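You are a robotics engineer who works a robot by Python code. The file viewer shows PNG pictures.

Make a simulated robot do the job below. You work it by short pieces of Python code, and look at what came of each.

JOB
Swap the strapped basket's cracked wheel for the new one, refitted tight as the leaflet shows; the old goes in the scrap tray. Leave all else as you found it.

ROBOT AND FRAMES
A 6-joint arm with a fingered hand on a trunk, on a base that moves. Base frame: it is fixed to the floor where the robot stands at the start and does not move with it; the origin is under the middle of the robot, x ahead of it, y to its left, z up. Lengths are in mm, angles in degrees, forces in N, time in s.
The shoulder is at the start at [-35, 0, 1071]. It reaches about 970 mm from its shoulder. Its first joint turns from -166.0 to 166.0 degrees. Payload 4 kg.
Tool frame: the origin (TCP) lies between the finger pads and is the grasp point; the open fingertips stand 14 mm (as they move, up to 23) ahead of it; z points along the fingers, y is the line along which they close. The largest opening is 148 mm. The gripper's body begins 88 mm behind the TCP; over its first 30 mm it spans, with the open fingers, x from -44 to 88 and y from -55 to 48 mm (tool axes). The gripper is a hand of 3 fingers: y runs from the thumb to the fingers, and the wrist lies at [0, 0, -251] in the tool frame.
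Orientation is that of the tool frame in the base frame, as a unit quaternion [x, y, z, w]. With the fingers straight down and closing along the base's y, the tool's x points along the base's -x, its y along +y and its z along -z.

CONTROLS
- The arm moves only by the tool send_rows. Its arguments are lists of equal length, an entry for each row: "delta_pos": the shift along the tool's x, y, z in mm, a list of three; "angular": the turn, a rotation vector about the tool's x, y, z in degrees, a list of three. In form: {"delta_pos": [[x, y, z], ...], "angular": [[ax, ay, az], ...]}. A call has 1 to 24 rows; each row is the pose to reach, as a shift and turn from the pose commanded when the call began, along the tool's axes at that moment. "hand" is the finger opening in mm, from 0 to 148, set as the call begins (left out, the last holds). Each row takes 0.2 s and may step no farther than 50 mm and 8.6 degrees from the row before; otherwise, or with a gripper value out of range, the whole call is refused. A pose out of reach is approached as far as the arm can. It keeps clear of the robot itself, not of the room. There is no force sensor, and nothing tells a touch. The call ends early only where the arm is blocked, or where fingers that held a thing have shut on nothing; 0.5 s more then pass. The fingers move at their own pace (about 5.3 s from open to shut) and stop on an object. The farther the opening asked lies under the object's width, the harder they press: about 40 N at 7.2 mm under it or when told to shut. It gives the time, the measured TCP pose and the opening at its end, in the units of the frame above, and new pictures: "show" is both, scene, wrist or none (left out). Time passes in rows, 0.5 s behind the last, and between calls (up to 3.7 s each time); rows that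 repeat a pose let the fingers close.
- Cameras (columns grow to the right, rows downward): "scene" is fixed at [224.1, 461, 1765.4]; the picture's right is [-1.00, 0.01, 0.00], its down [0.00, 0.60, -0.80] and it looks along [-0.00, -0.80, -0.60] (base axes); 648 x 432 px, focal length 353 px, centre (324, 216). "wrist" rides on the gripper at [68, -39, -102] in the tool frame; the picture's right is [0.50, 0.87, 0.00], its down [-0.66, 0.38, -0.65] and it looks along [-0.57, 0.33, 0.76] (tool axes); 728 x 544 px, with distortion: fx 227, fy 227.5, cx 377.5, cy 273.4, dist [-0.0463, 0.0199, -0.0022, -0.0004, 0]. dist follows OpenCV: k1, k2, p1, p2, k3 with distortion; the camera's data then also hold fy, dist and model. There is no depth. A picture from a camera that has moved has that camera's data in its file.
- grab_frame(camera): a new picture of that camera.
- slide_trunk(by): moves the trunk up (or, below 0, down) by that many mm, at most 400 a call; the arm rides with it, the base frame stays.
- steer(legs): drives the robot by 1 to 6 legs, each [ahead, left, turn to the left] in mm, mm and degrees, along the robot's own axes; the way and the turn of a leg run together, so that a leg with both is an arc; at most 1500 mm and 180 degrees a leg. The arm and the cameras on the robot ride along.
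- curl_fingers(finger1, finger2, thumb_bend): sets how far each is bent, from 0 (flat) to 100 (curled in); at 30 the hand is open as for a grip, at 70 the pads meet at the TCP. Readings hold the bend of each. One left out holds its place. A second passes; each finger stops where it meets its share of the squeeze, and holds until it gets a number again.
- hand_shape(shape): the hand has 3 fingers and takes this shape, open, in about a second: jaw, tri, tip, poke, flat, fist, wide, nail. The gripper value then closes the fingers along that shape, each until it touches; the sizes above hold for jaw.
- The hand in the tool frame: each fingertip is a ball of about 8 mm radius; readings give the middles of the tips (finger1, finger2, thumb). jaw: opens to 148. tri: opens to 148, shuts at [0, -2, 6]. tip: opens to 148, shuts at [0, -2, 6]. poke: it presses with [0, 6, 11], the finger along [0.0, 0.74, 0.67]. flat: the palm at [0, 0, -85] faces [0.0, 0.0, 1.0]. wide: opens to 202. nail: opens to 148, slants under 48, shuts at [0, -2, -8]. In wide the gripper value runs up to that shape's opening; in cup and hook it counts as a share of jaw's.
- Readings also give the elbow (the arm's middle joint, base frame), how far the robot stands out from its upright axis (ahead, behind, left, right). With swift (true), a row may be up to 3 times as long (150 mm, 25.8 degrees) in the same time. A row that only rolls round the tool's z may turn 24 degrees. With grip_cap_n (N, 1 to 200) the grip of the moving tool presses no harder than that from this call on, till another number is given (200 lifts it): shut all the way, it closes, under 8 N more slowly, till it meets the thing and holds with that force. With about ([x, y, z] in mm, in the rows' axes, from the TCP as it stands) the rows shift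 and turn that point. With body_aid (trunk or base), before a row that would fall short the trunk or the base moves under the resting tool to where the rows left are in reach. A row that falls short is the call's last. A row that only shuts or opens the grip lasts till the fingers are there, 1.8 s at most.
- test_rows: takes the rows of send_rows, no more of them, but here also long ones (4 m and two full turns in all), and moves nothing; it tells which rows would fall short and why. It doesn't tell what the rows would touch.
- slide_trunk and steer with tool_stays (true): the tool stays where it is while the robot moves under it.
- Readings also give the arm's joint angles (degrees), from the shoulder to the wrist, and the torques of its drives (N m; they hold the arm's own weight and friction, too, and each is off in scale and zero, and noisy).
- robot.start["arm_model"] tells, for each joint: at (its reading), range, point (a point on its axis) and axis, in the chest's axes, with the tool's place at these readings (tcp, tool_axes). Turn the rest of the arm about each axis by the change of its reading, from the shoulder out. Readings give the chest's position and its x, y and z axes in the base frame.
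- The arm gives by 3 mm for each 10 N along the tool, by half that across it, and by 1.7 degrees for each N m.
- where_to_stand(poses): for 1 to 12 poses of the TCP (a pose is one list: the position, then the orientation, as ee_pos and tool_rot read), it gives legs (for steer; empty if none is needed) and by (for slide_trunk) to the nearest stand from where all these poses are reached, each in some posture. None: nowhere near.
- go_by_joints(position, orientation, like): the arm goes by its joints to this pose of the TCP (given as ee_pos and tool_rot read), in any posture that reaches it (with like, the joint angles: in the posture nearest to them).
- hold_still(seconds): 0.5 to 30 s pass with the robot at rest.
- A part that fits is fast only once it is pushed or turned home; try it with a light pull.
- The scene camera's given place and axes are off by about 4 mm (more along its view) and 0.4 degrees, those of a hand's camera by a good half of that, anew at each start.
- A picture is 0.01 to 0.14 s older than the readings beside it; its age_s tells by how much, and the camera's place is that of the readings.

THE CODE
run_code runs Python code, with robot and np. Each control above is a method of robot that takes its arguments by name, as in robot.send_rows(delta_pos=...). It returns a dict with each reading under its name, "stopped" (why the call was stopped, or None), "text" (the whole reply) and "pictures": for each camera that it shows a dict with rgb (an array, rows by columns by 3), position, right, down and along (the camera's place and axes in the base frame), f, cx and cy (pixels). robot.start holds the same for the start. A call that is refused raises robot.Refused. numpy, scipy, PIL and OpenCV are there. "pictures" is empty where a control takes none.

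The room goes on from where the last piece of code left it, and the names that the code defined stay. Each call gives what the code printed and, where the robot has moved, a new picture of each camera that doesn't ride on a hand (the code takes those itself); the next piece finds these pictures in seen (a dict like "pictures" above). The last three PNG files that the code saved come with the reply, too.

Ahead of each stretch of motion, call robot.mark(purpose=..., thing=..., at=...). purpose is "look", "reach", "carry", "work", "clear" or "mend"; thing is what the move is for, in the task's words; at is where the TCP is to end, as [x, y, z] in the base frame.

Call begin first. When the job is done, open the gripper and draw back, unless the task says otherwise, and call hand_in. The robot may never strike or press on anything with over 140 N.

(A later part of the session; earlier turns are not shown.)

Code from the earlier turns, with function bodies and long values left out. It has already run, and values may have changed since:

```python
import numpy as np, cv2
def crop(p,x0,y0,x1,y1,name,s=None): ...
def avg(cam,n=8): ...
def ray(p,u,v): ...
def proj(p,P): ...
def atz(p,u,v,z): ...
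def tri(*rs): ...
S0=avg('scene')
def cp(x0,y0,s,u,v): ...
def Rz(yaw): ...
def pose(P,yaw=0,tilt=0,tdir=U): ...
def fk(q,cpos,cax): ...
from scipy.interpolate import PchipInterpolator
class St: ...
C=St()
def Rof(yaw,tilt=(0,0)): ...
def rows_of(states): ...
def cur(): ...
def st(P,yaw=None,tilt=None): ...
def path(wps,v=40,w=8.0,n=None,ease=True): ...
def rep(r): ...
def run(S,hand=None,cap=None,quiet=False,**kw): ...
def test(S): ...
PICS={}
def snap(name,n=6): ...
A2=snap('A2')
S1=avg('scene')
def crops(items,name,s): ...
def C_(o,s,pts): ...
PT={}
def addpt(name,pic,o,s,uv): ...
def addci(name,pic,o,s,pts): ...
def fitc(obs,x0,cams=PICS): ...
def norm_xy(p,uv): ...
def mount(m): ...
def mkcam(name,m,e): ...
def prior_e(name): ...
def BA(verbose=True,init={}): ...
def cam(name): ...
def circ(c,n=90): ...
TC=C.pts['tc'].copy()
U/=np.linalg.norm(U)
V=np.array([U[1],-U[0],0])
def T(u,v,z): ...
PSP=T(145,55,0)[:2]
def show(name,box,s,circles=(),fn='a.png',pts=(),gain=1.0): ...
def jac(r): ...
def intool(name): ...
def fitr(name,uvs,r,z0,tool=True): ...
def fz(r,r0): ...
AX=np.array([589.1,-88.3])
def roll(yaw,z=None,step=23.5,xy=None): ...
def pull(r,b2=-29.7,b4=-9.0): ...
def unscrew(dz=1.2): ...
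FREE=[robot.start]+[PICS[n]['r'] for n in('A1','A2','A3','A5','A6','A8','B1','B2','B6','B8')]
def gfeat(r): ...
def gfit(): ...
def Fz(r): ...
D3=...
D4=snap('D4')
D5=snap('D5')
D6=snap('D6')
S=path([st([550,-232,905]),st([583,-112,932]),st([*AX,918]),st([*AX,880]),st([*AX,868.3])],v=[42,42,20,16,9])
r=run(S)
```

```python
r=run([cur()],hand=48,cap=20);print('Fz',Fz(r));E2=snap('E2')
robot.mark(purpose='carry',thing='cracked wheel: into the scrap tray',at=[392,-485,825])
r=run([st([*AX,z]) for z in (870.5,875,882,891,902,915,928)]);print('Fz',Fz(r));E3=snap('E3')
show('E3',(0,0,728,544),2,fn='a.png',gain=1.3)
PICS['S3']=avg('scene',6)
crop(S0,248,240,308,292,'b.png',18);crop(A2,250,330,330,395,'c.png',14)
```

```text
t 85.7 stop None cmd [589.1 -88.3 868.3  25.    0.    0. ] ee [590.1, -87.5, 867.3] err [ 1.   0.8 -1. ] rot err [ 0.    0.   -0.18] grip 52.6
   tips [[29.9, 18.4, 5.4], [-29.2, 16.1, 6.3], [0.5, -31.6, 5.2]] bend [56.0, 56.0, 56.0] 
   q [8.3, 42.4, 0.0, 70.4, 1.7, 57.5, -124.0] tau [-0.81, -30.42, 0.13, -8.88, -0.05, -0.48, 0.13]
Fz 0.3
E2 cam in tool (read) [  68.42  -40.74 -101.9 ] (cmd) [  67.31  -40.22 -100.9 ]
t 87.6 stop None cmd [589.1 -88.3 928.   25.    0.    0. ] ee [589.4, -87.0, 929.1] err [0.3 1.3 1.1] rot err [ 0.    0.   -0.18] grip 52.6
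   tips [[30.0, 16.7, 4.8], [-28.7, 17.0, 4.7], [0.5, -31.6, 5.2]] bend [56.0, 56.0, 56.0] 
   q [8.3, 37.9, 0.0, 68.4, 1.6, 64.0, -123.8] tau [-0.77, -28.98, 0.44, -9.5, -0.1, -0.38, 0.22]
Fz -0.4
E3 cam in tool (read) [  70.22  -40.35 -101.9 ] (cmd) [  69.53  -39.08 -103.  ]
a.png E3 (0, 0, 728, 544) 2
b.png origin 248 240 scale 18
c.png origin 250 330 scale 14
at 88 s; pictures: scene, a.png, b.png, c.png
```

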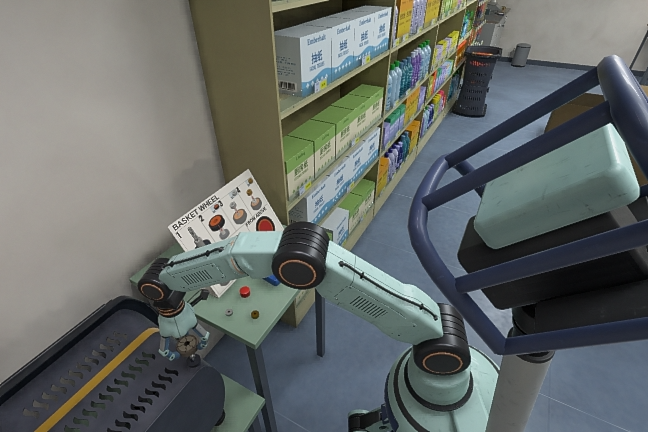

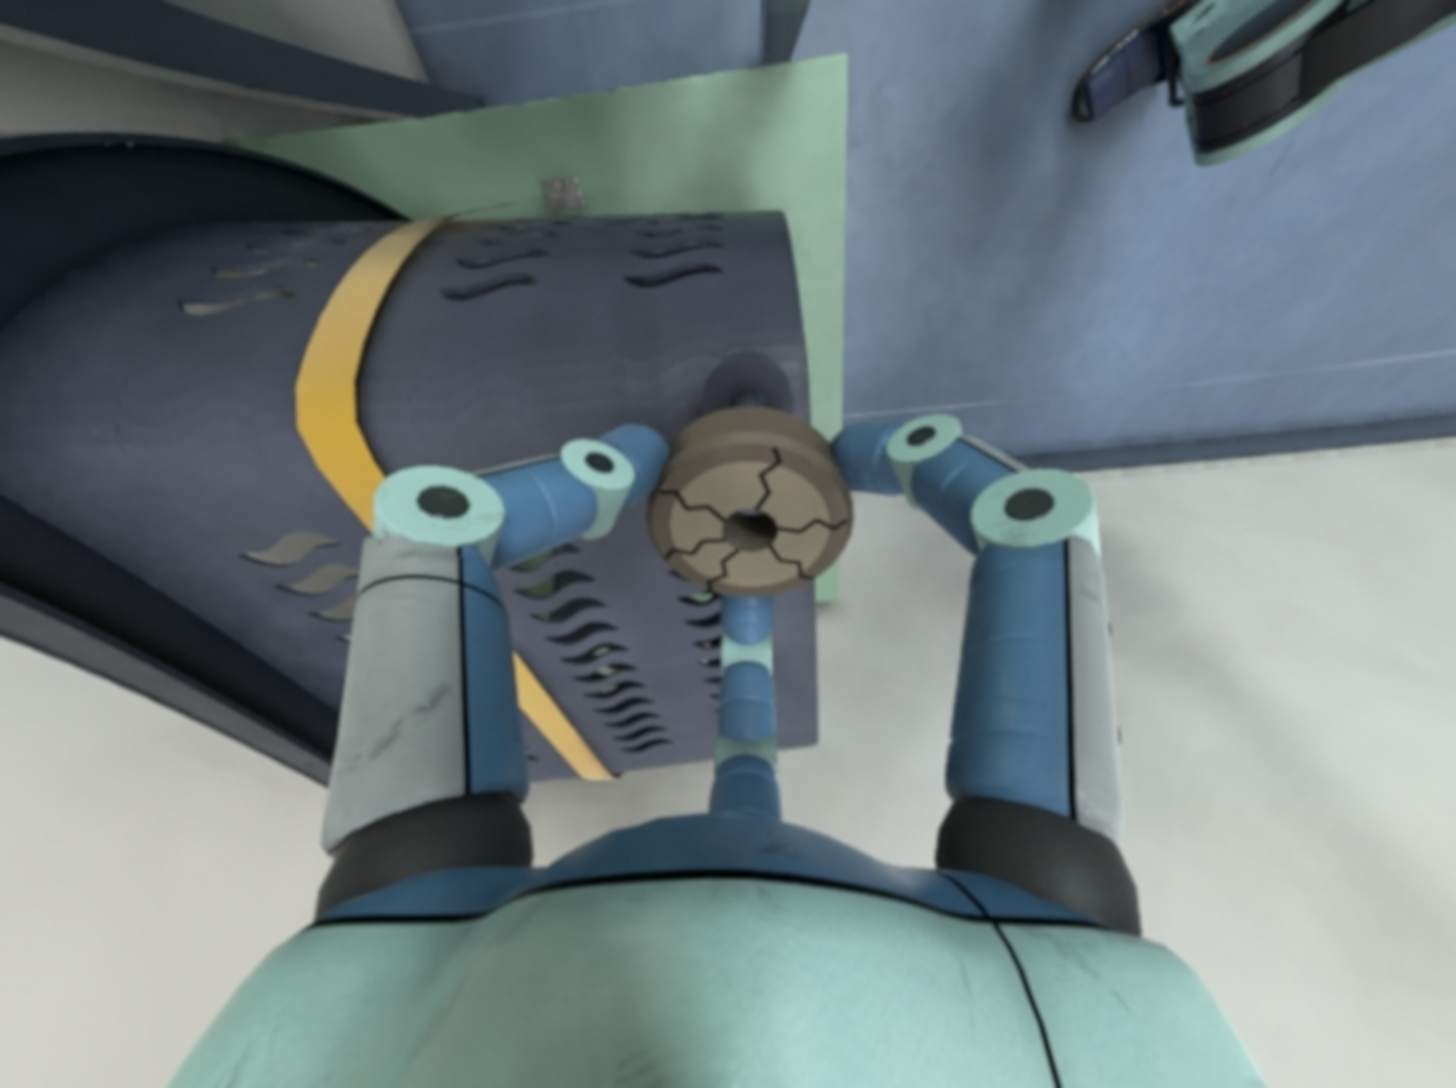

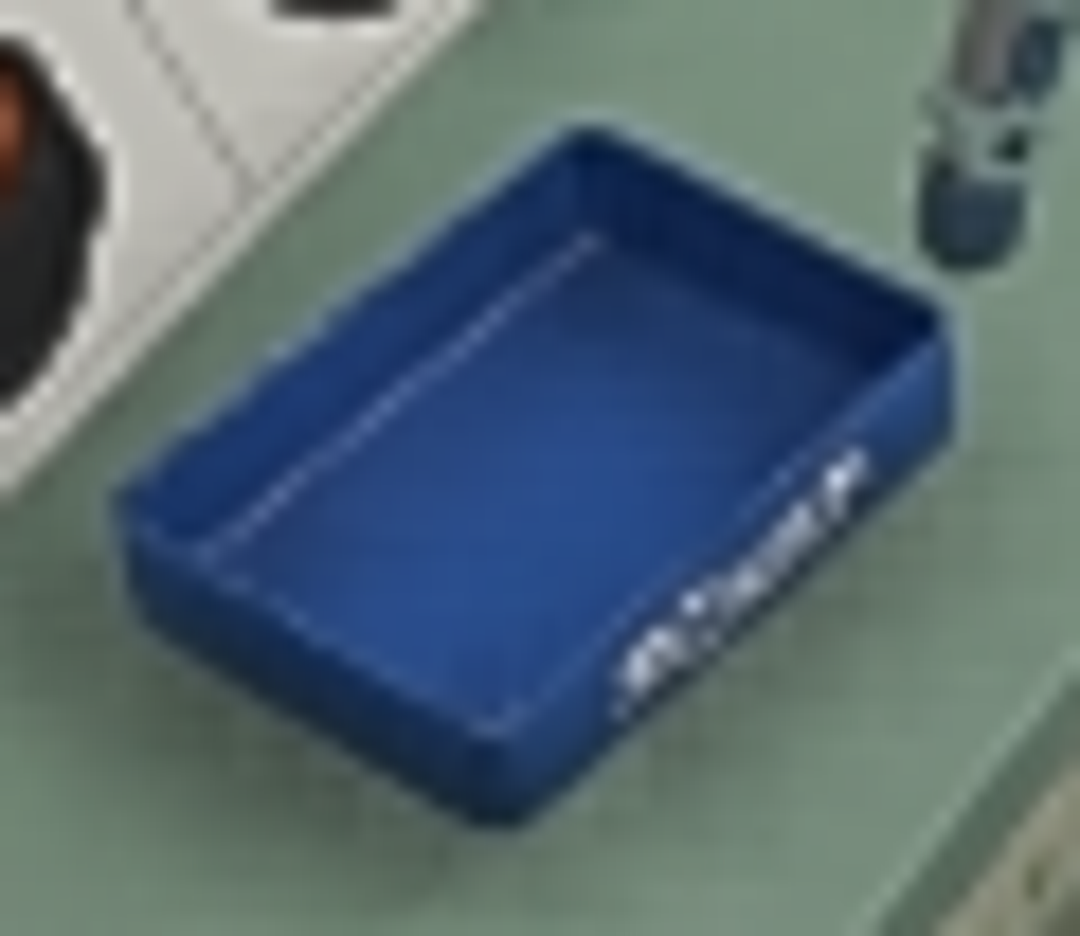

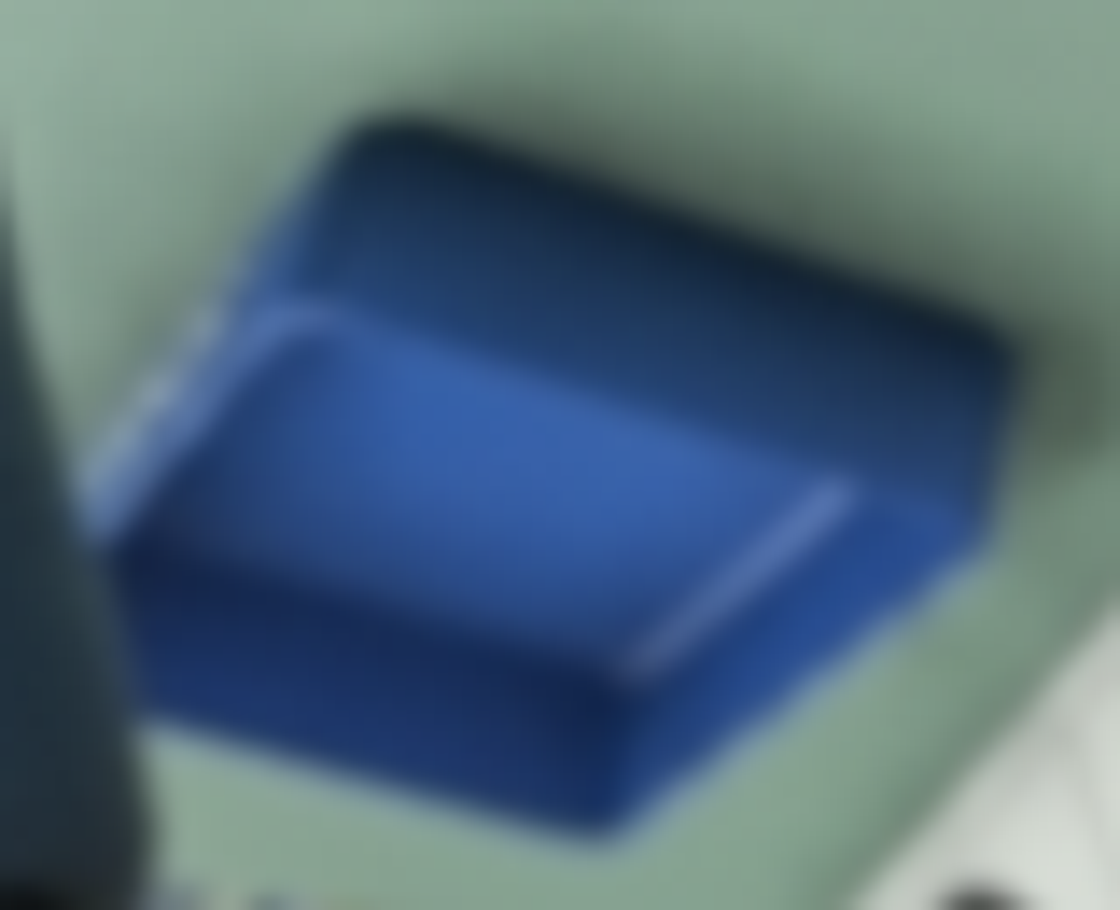

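```python
s0=cam('S0');a2=cam('A2')
for n,(u,v) in dict(t1=((490,735),(295,310)),t2=((120,510),(985,530)),t3=((590,122),(600,848))).items():
    print(n,tri(ray(s0,*cp(248,240,18,*u)),ray(a2,*cp(250,330,14,*v))))
TR=np.array([atz(s0,*cp(248,240,18,*u),831) for u in [(492,748),(100,505),(585,108),(962,312)]]);print(TR,TR.mean(0),np.linalg.norm(TR-np.roll(TR,1,0),axis=1))
dl=(TR[2]-TR[1]+TR[3]-TR[0]);print('long axis',np.degrees(np.arctan2(dl[1],dl[0])))
def joint(name,uv,which,off):
    o,d=ray(intool(name),*uv)
    rad={'t':np.array([0,-1,0.]),'f':np.array([.866,.5,0])}[which];n={'t':np.array([1,0,0.]),'f':np.array([.5,-.866,0])}[which]
    X=o+d*(off-o@n)/(d@n);return np.round([X@rad,X[2]],1)
for nm,l in (('E3',[(600,462,'t'),(921,436,'f'),(442,502,'t'),(1028,504,'f'),(560,455,'t'),(375,503,'t')]),('A2',[(557,445,'t'),(953,423,'f'),(400,498,'t'),(1062,500,'f')])):
    print(nm,[joint(nm,cp(0,0,2,u,v),w,9.5) for u,v,w in l])
crop(E3,310,165,440,305,'a.png',8)
```

```text
t1 (array([ 393.61, -397.08,  834.76]), [0.8, 0.8])
t2 (array([ 475.89, -460.8 ,  833.14]), [0.8, 0.8])
t3 (array([ 390.06, -576.29,  834.06]), [0.7, 0.7])
[[ 393.08 -396.14  831.  ]
 [ 480.17 -463.56  831.  ]
 [ 391.6  -583.47  831.  ]
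 [ 305.9  -517.86  831.  ]] [ 392.69 -490.26  831.  ] [149.72 110.14 149.08 107.93]
long axis -126.03269767330264
E3 [array([ 41.5, -17.2]), array([ 49.6, -12.7]), array([ 59.8, -45. ]), array([ 58.2, -44. ]), array([ 49. , -20.8]), array([ 66.4, -49.9])]
A2 [array([ 50.5, -18.1]), array([ 56.4, -13.3]), array([ 64.5, -47.3]), array([ 62.5, -45.9])]
a.png origin 310 165 scale 8
at 88 s; pictures: a.png
```

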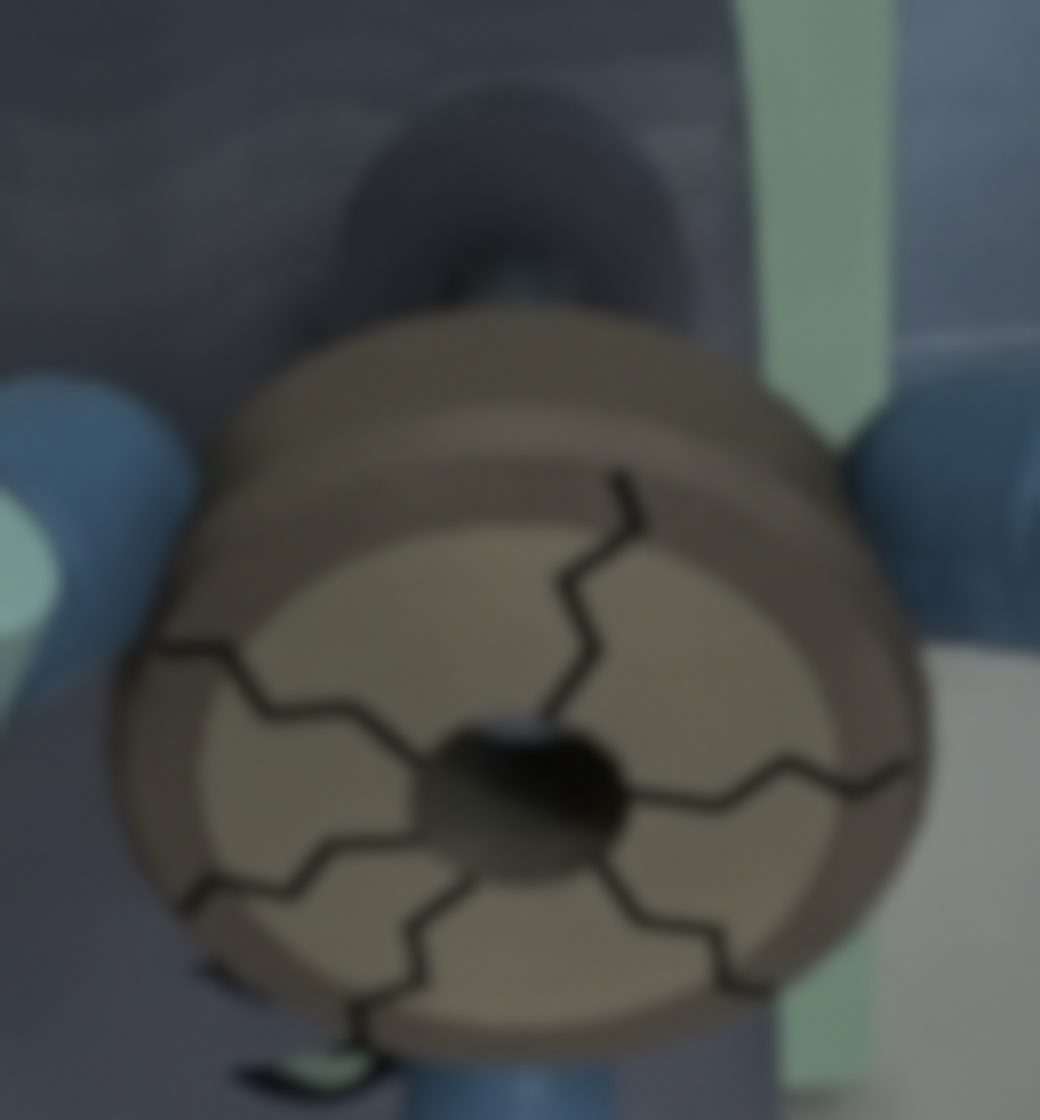

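```python
PTR=np.array([398.0,-491.2])
robot.mark(purpose='carry',thing='cracked wheel: into the scrap tray',at=[*PTR,818])
S=path([st([*(PTR+[14,30]),890],-119),st([*PTR,858],-126)],v=[40,24],w=8.3);print(len(S),test(S))
r=run(S);E4=snap('E4');print('Fz',Fz(r))
TR=np.array([atz(s0,*cp(248,240,18,*u),834) for u in [(492,748),(100,505),(585,108),(962,312)]])
show('E4',(150,90,600,420),3,fn='a.png',gain=1.3,pts=list(TR))
PICS['S4']=avg('scene',8);crop(PICS['S4'],170,335,215,380,'b.png',20)
```

```text
Traceback (most recent call last):
  File "code37", line 4, in <module>
    S=path([st([*(PTR+[14,30]),890],-119),st([*PTR,858],-126)],v=[40,24],w=8.3);print(len(S),test(S))
                                                                                             ~~~~^^^
  File "code7", line 47, in test
    dp,an=rows_of(np.array(S));return robot.test_rows(delta_pos=dp,angular=an)['text']
                                      ~~~~~~~~~~~~~~~^^^^^^^^^^^^^^^^^^^^^^^^^
Refused: delta_pos must be a list of 1 to 24 entries
at 88 s; pictures: none, as the robot has not moved
```

```python
def path(wps,v=40,w=8.3,ease=True):
    W=np.array([cur()]+list(wps));vs=np.broadcast_to(v,(len(W)-1,)).astype(float)
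    seg=[max(np.linalg.norm(b[:3]-a[:3])/vv,np.linalg.norm(b[3:]-a[3:])/w,0.3) for a,b,vv in zip(W[:-1],W[1:],vs)]
    t=np.r_[0,np.cumsum(seg)];f=PchipInterpolator(t,W)
    tt=np.linspace(0,t[-1],1000);D=np.diff(f(tt),axis=0);vv=np.interp(tt[1:],(t[1:]+t[:-1])/2,vs)
    c=np.r_[0,np.cumsum(np.maximum(np.linalg.norm(D[:,:3],axis=1)/vv,np.linalg.norm(D[:,3:],axis=1)/w)+1e-9)]
    N=int(np.ceil(c[-1]+(1 if ease else 0)));wt=np.ones(N)
    if ease and N>2: wt[0]=wt[-1]=.5
    S=f(np.interp(np.cumsum(wt)/wt.sum()*c[-1],c,tt));S[-1]=W[-1];return S
S=path([st([*(PTR+[14,30]),890],-117),st([*PTR,858],-126)],v=[40,24]);print(len(S),test(S))
r=run(S);E4=snap('E4');print('Fz',Fz(r))
TR=np.array([atz(s0,*cp(248,240,18,*u),834) for u in [(492,748),(100,505),(585,108),(962,312)]])
show('E4',(150,90,600,420),3,fn='a.png',gain=1.3,pts=list(TR))
PICS['S4']=avg('scene',8);crop(PICS['S4'],170,335,215,380,'b.png',20)
```

```text
21 every row is in reach
fingertips at the last pose, as now bent (base frame): [[429.0, -477.0, 853.0], [395.0, -524.0, 853.0], [372.0, -472.0, 853.0]]
t 92.2 stop None cmd [ 398.  -491.2  858.  -126.     0.     0. ] ee [396.0, -490.7, 858.5] err [-2.   0.5  0.5] rot err [-0.31  0.1   0.26] grip 52.7
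   tips [[30.1, 18.1, 5.2], [-28.7, 17.0, 4.7], [0.5, -31.6, 5.2]] bend [56.0, 56.0, 56.0] 
   q [49.4, 50.0, 0.0, 63.1, 8.1, 60.5, -17.1] tau [2.36, -31.44, 0.09, -8.57, -0.19, -0.54, 0.06]
E4 cam in tool (read) [  67.33  -38.7  -102.13] (cmd) [  66.93  -41.09 -102.2 ]
Fz 0.1
a.png E4 (150, 90, 600, 420) 3
b.png origin 170 335 scale 20
at 92 s; pictures: scene, a.png, b.png
```

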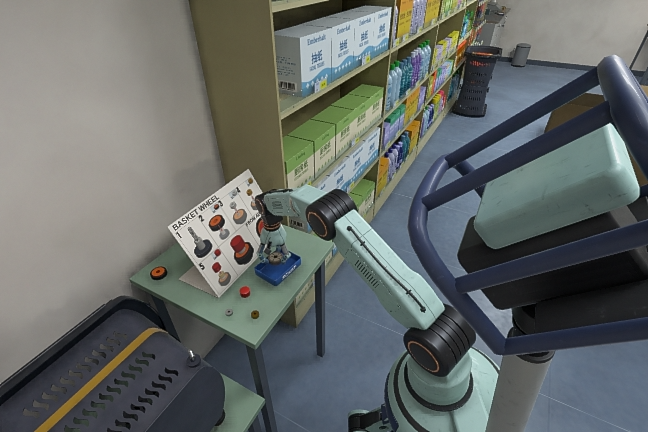

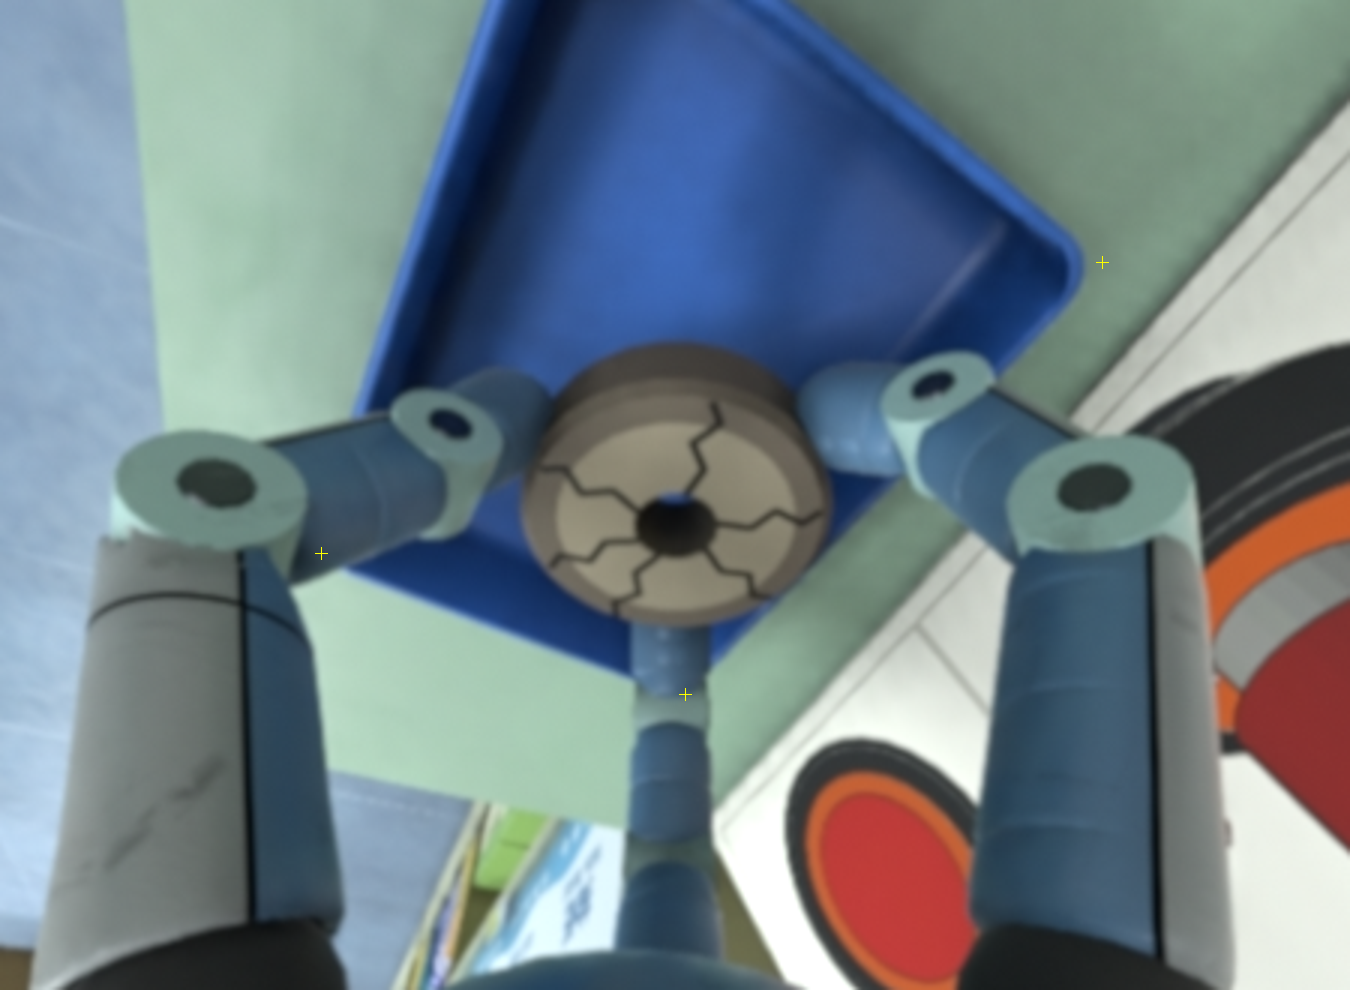

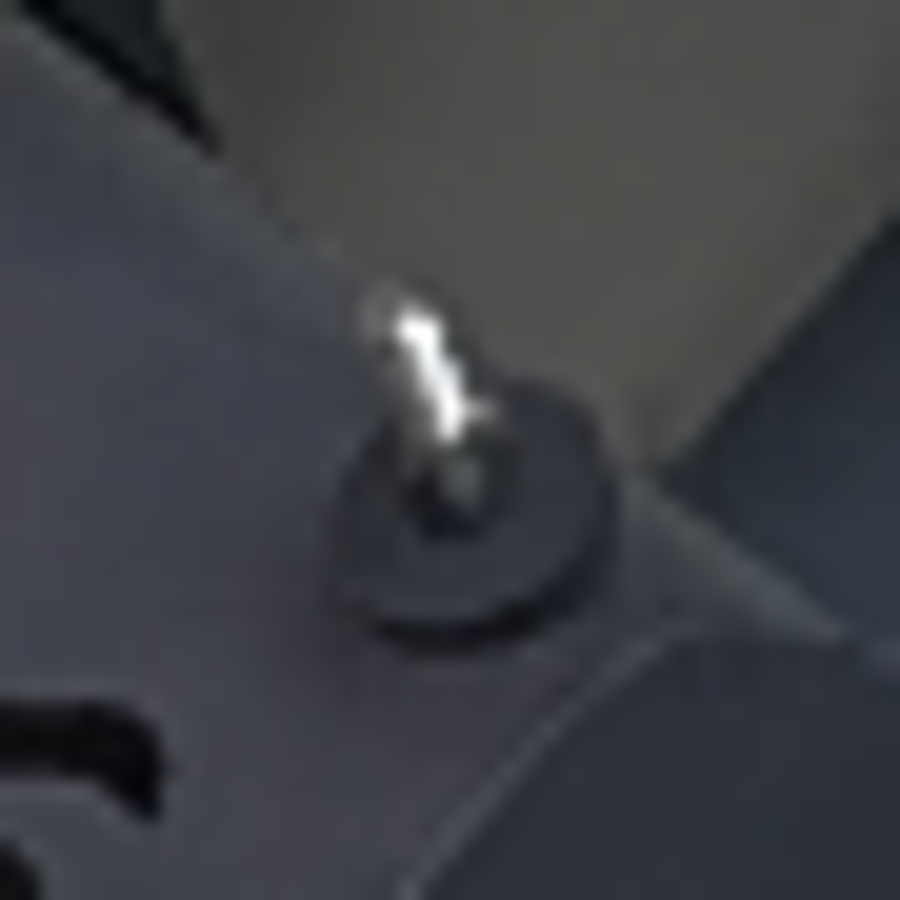

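```python
e=intool('E4')
L=[atz(e,*cp(150,90,3,*uv),24.3) for uv in [(497,10),(365,405),(1060,300),(895,478),(715,662),(360,575),(630,678),(800,20),(1050,232)]]
print(np.array(L))
ymid=(np.mean([l[1] for l in L[:2]])+np.mean([l[1] for l in L[2:5]]))/2
print('mid',ymid)
d=Rof(C.yaw).apply([0,ymid+7.7,0]);print(d)
if abs(ymid+7.7)<6:
    PTR=PTR+d[:2]
    r=run(path([st([*PTR,845]),st([*PTR,824]),st([*PTR,818])],v=[14,12,4]));print('Fz',Fz(r));E5=snap('E5')
    show('E5',(150,90,600,420),3,fn='a.png',gain=1.3)
```

```text
[[ 51.51 -59.11  24.3 ]
 [-24.32 -60.1   24.3 ]
 [ 64.37  47.93  24.3 ]
 [ 17.34  48.29  24.3 ]
 [-57.45  46.93  24.3 ]
 [-74.31 -49.68  24.3 ]
 [-76.19  29.13  24.3 ]
 [ 73.13 -19.75  24.3 ]
 [ 71.73  36.5   24.3 ]]
mid -5.9439791624362535
[ 1.42 -1.03  0.  ]
t 93.5 stop None cmd [ 399.42 -492.23  818.   -126.      0.      0.  ] ee [398.8, -493.1, 819.1] err [-0.62 -0.87  1.1 ] rot err [-0.05  0.1   0.16] grip 52.7
   tips [[30.1, 18.1, 5.2], [-28.7, 17.0, 4.7], [0.5, -31.6, 5.2]] bend [56.0, 56.0, 56.0] 
   q [49.0, 54.2, 0.0, 61.7, 8.6, 58.1, -17.3] tau [2.19, -29.95, 0.36, -7.69, -0.06, -0.47, 0.17]
Fz -2.9
E5 cam in tool (read) [  68.02  -38.88 -101.79] (cmd) [  67.03  -38.96 -102.8 ]
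a.png E5 (150, 90, 600, 420) 3
at 94 s; pictures: scene, a.png
```

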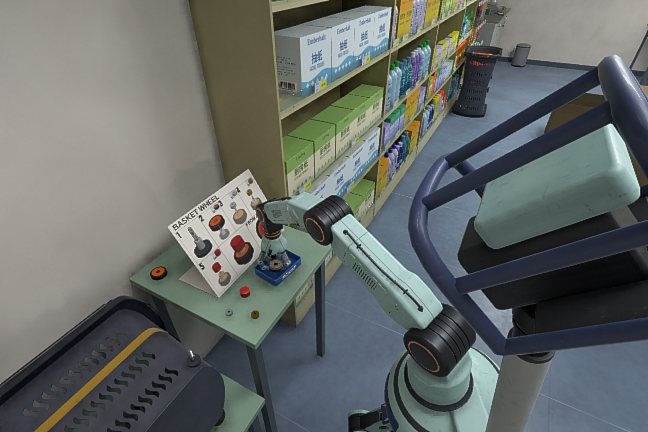

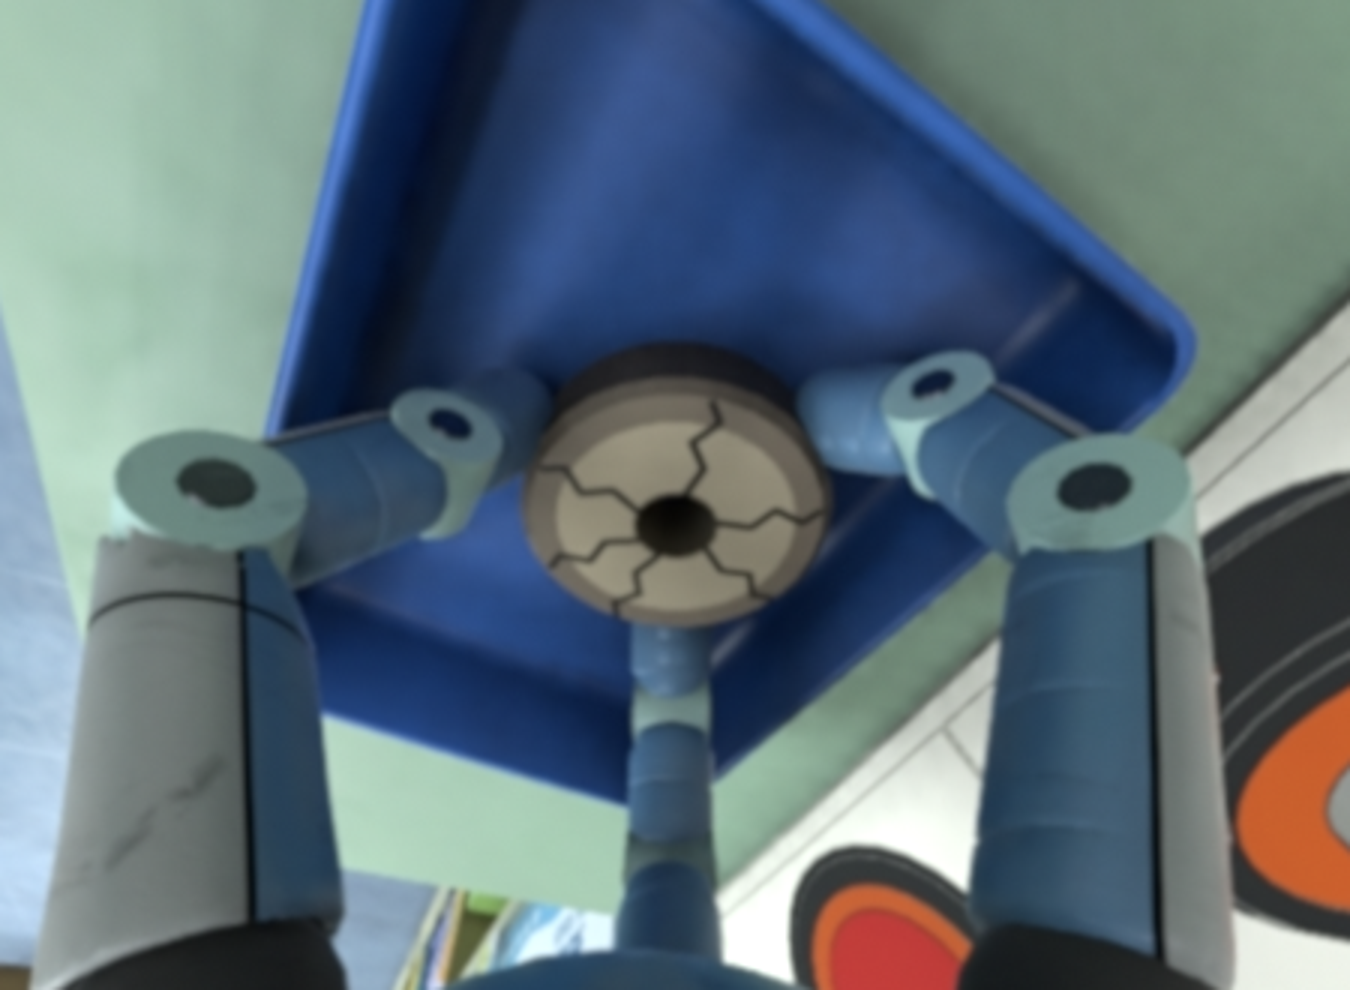

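```python
def uvz(P): P=np.array(P,float);return np.array([(P-TC)@U,(P-TC)@V,P[2]])
s0=cam('S0');w0=cam('W0');a1=cam('A1');a2=cam('A2');e3=cam('E3')
NW1=atz(s0,*PT['nw'][0][1],819.3);NW2=atz(a1,*PT['nw'][1][1],819.3);print(NW1,NW2,uvz(NW1))
o,d1=ray(w0,*cp(0,220,5,0,987));_,d2=ray(w0,*cp(0,220,5,760,1083));n=np.cross(d1,d2)
for uv in [cp(150,160,8,140,540),cp(150,160,8,790,68)]:
    o2,d=ray(s0,*uv);X=o2+d*((o-o2)@n)/(d@n);print('leaf top',X,uvz(X))
print('lf',uvz(C.pts['lf']),'lb',uvz(C.pts['lb']),'low',uvz(C.pts['low']),'tw',uvz(C.pts['tw']))
print('toes',atz(a2,245,110,15),atz(a2,221,38,15),atz(e3,537,52,15))
print('far leg foot',uvz(atz(s0,*cp(120,220,7,1415,958),0)),uvz(C.pts['tf']))
print('knees',[atz(a2,*cp(0,0,2,*uv),408) for uv in [(424,285),(412,215),(330,45)]])
crop(S1,120,210,340,370,'a.png',7)
crop(A2,0,0,360,260,'b.png',4)
crop(S0,380,40,648,432,'c.png',3)
```

```text
[ 834.4  -462.35  819.3 ] [ 832.52 -462.3   819.3 ] [490.85  65.2  819.3 ]
leaf top [ 715.41 -413.64 1066.59] [ 363.13   80.02 1066.59]
leaf top [ 518.96 -789.06 1065.39] [ 372.45  503.63 1065.39]
lf [217.59  85.42 802.38] lb [412.85  84.41 801.48] low [  0.06  -7.52 460.2 ] tw [574.12   0.36 799.83]
toes [ 94.84 -98.33  15.  ] [90.64 87.17 15.  ] [74.12 93.4  15.  ]
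far leg foot [ 34.07 481.51   0.  ] [ -0.46 530.33 799.79]
knees [array([ 171.29, -131.14,  408.  ]), array([191.75, -59.28, 408.  ]), array([182.59,  66.82, 408.  ])]
a.png origin 120 210 scale 7
b.png origin 0 0 scale 4
c.png origin 380 40 scale 3
at 94 s; pictures: a.png, b.png, c.png
```

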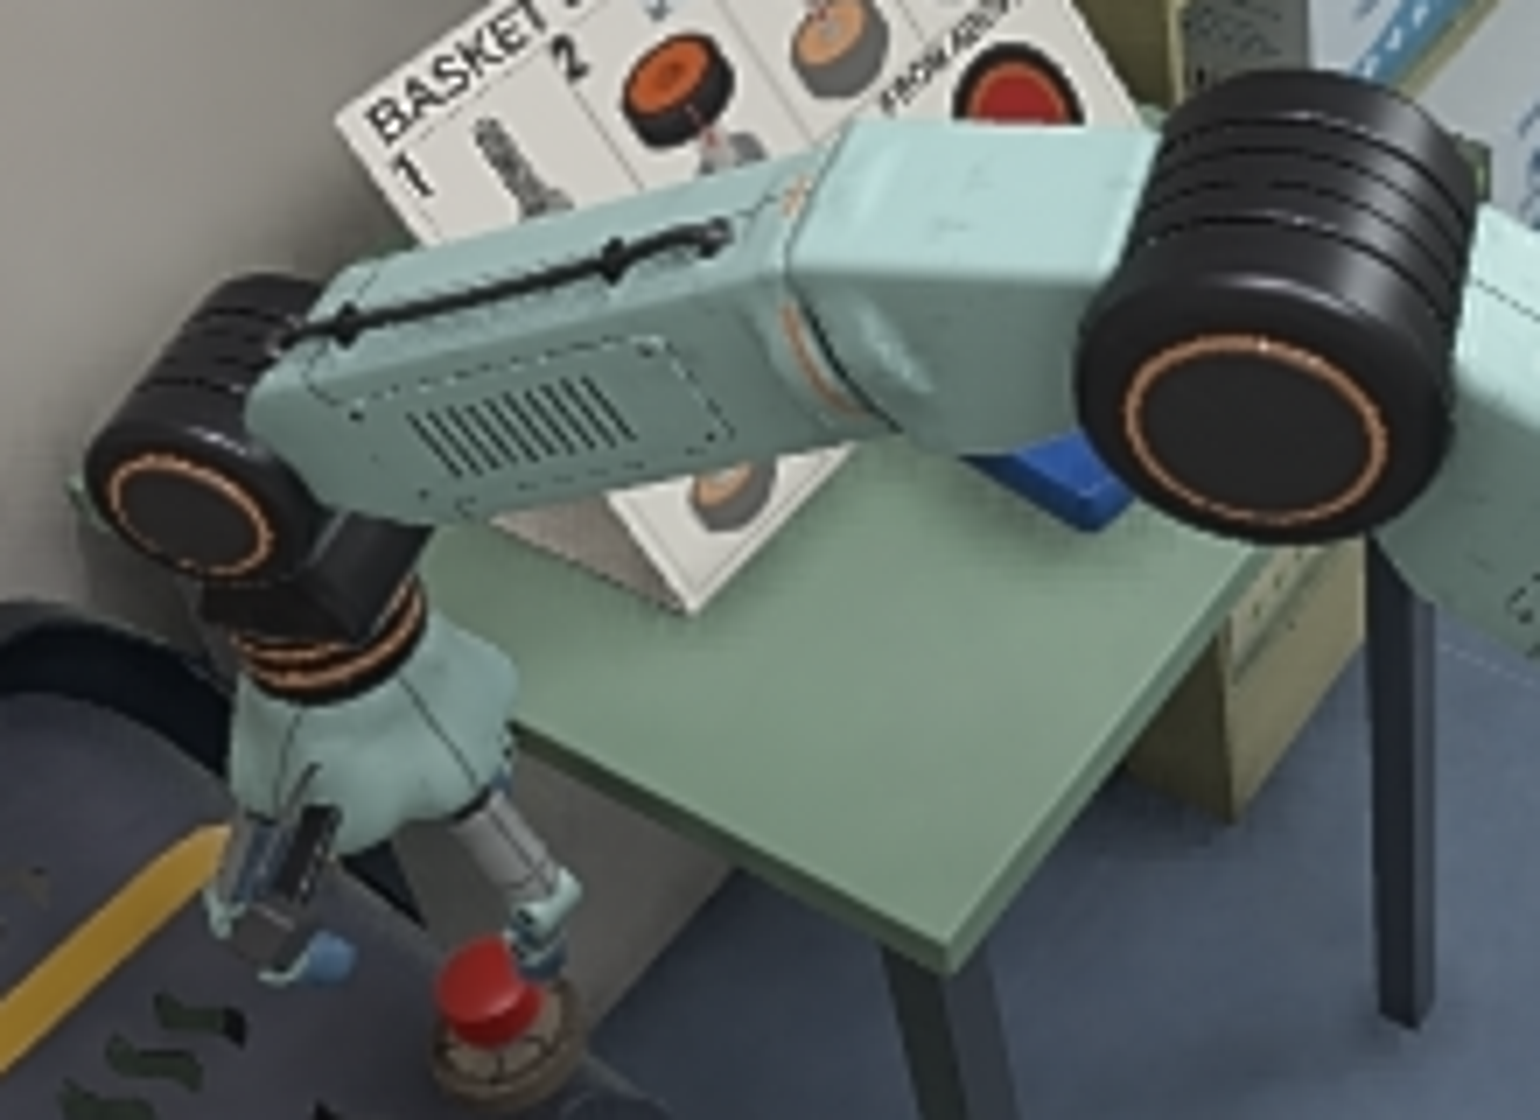

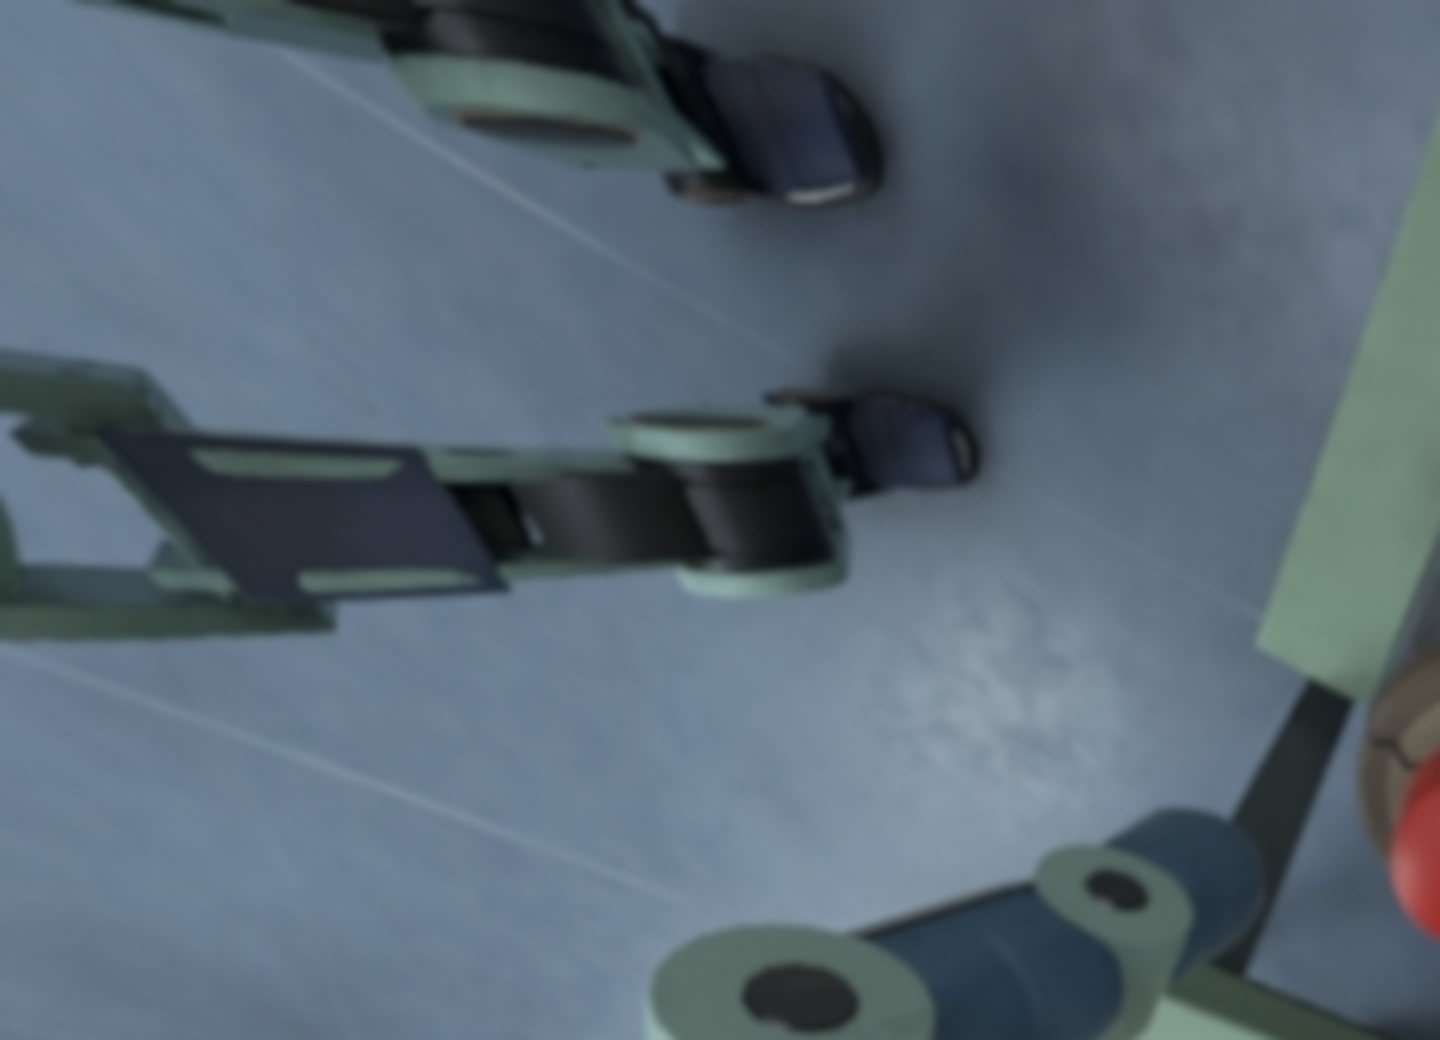

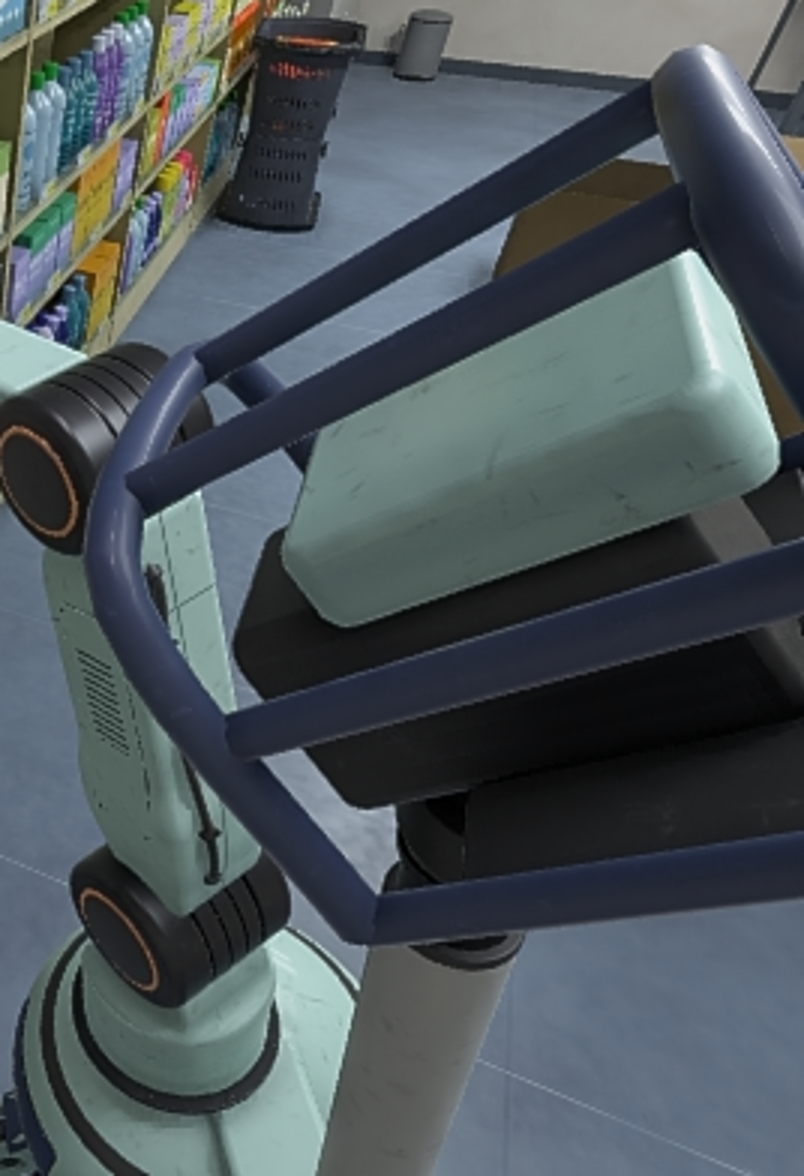

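```python
robot.mark(purpose='clear',thing='cracked wheel in the scrap tray',at=[*PTR,950])
r=run([st([*PTR,z]) for z in (818.6,819.3,821,828,842,860)],hand=63);E6=snap('E6');FREE.append(r)
r=robot.slide_trunk(by=88);C.r=r;print(r['text'])
w=avg('wrist',4);crop(w,0,0,728,544,'a.png',2)
PICS['S5']=avg('scene',4);crop(PICS['S5'],320,300,520,432,'b.png',7)
```

```text
t 95.8 stop None cmd [ 399.42 -492.23  860.   -126.      0.      0.  ] ee [398.1, -491.2, 859.8] err [-1.32  1.03 -0.2 ] rot err [-0.05  0.1   0.16] grip 63.7
   tips [[34.0, 19.8, 5.6], [-33.7, 20.3, 5.1], [0.3, -39.2, 6.1]] bend [53.0, 53.0, 53.0] 
   q [49.4, 50.5, 0.0, 61.8, 8.4, 61.7, -17.2] tau [2.6, -30.36, 0.27, -9.09, -0.07, -0.3, 0.22]
E6 cam in tool (read) [  67.45  -39.33 -101.78] (cmd) [  67.59  -41.09 -101.5 ]
time_s: 97.4
ee_pos: [397.6, -492.4, 945.9]
tool_rot: [0.89, 0.455, 0.001, 0.0]
grip_width: 64.1
shape: jaw
bend: [53.0, 53.0, 52.0]
fingertips: [[34.0, 19.8, 5.6], [-33.7, 20.3, 5.1], [-0.8, -39.6, 6.7]]
joint angles: [50.7, 51.6, 0.0, 68.0, 4.2, 57.6, -17.0]
joint torques: [-0.38, -30.66, 0.11, -8.83, 0.07, -0.43, 0.1]
elbow: [207.2, -244.4, 1348.6]
trunk travel left (down, up): [-311.0, 5.0]
robot x, y, heading: [-0.1, 0.1, -0.0]
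stands out: [468.0, 260.0, 359.0, 567.0]
chest position: [-40.6, 1.0, 1166.1]
chest axes: [[0.997, 0.0, -0.0777], [0.0, 1.0, 0.0001], [0.0777, -0.0001, 0.997]]
a.png origin 0 0 scale 2
b.png origin 320 300 scale 7
at 97 s; pictures: scene, a.png, b.png
```

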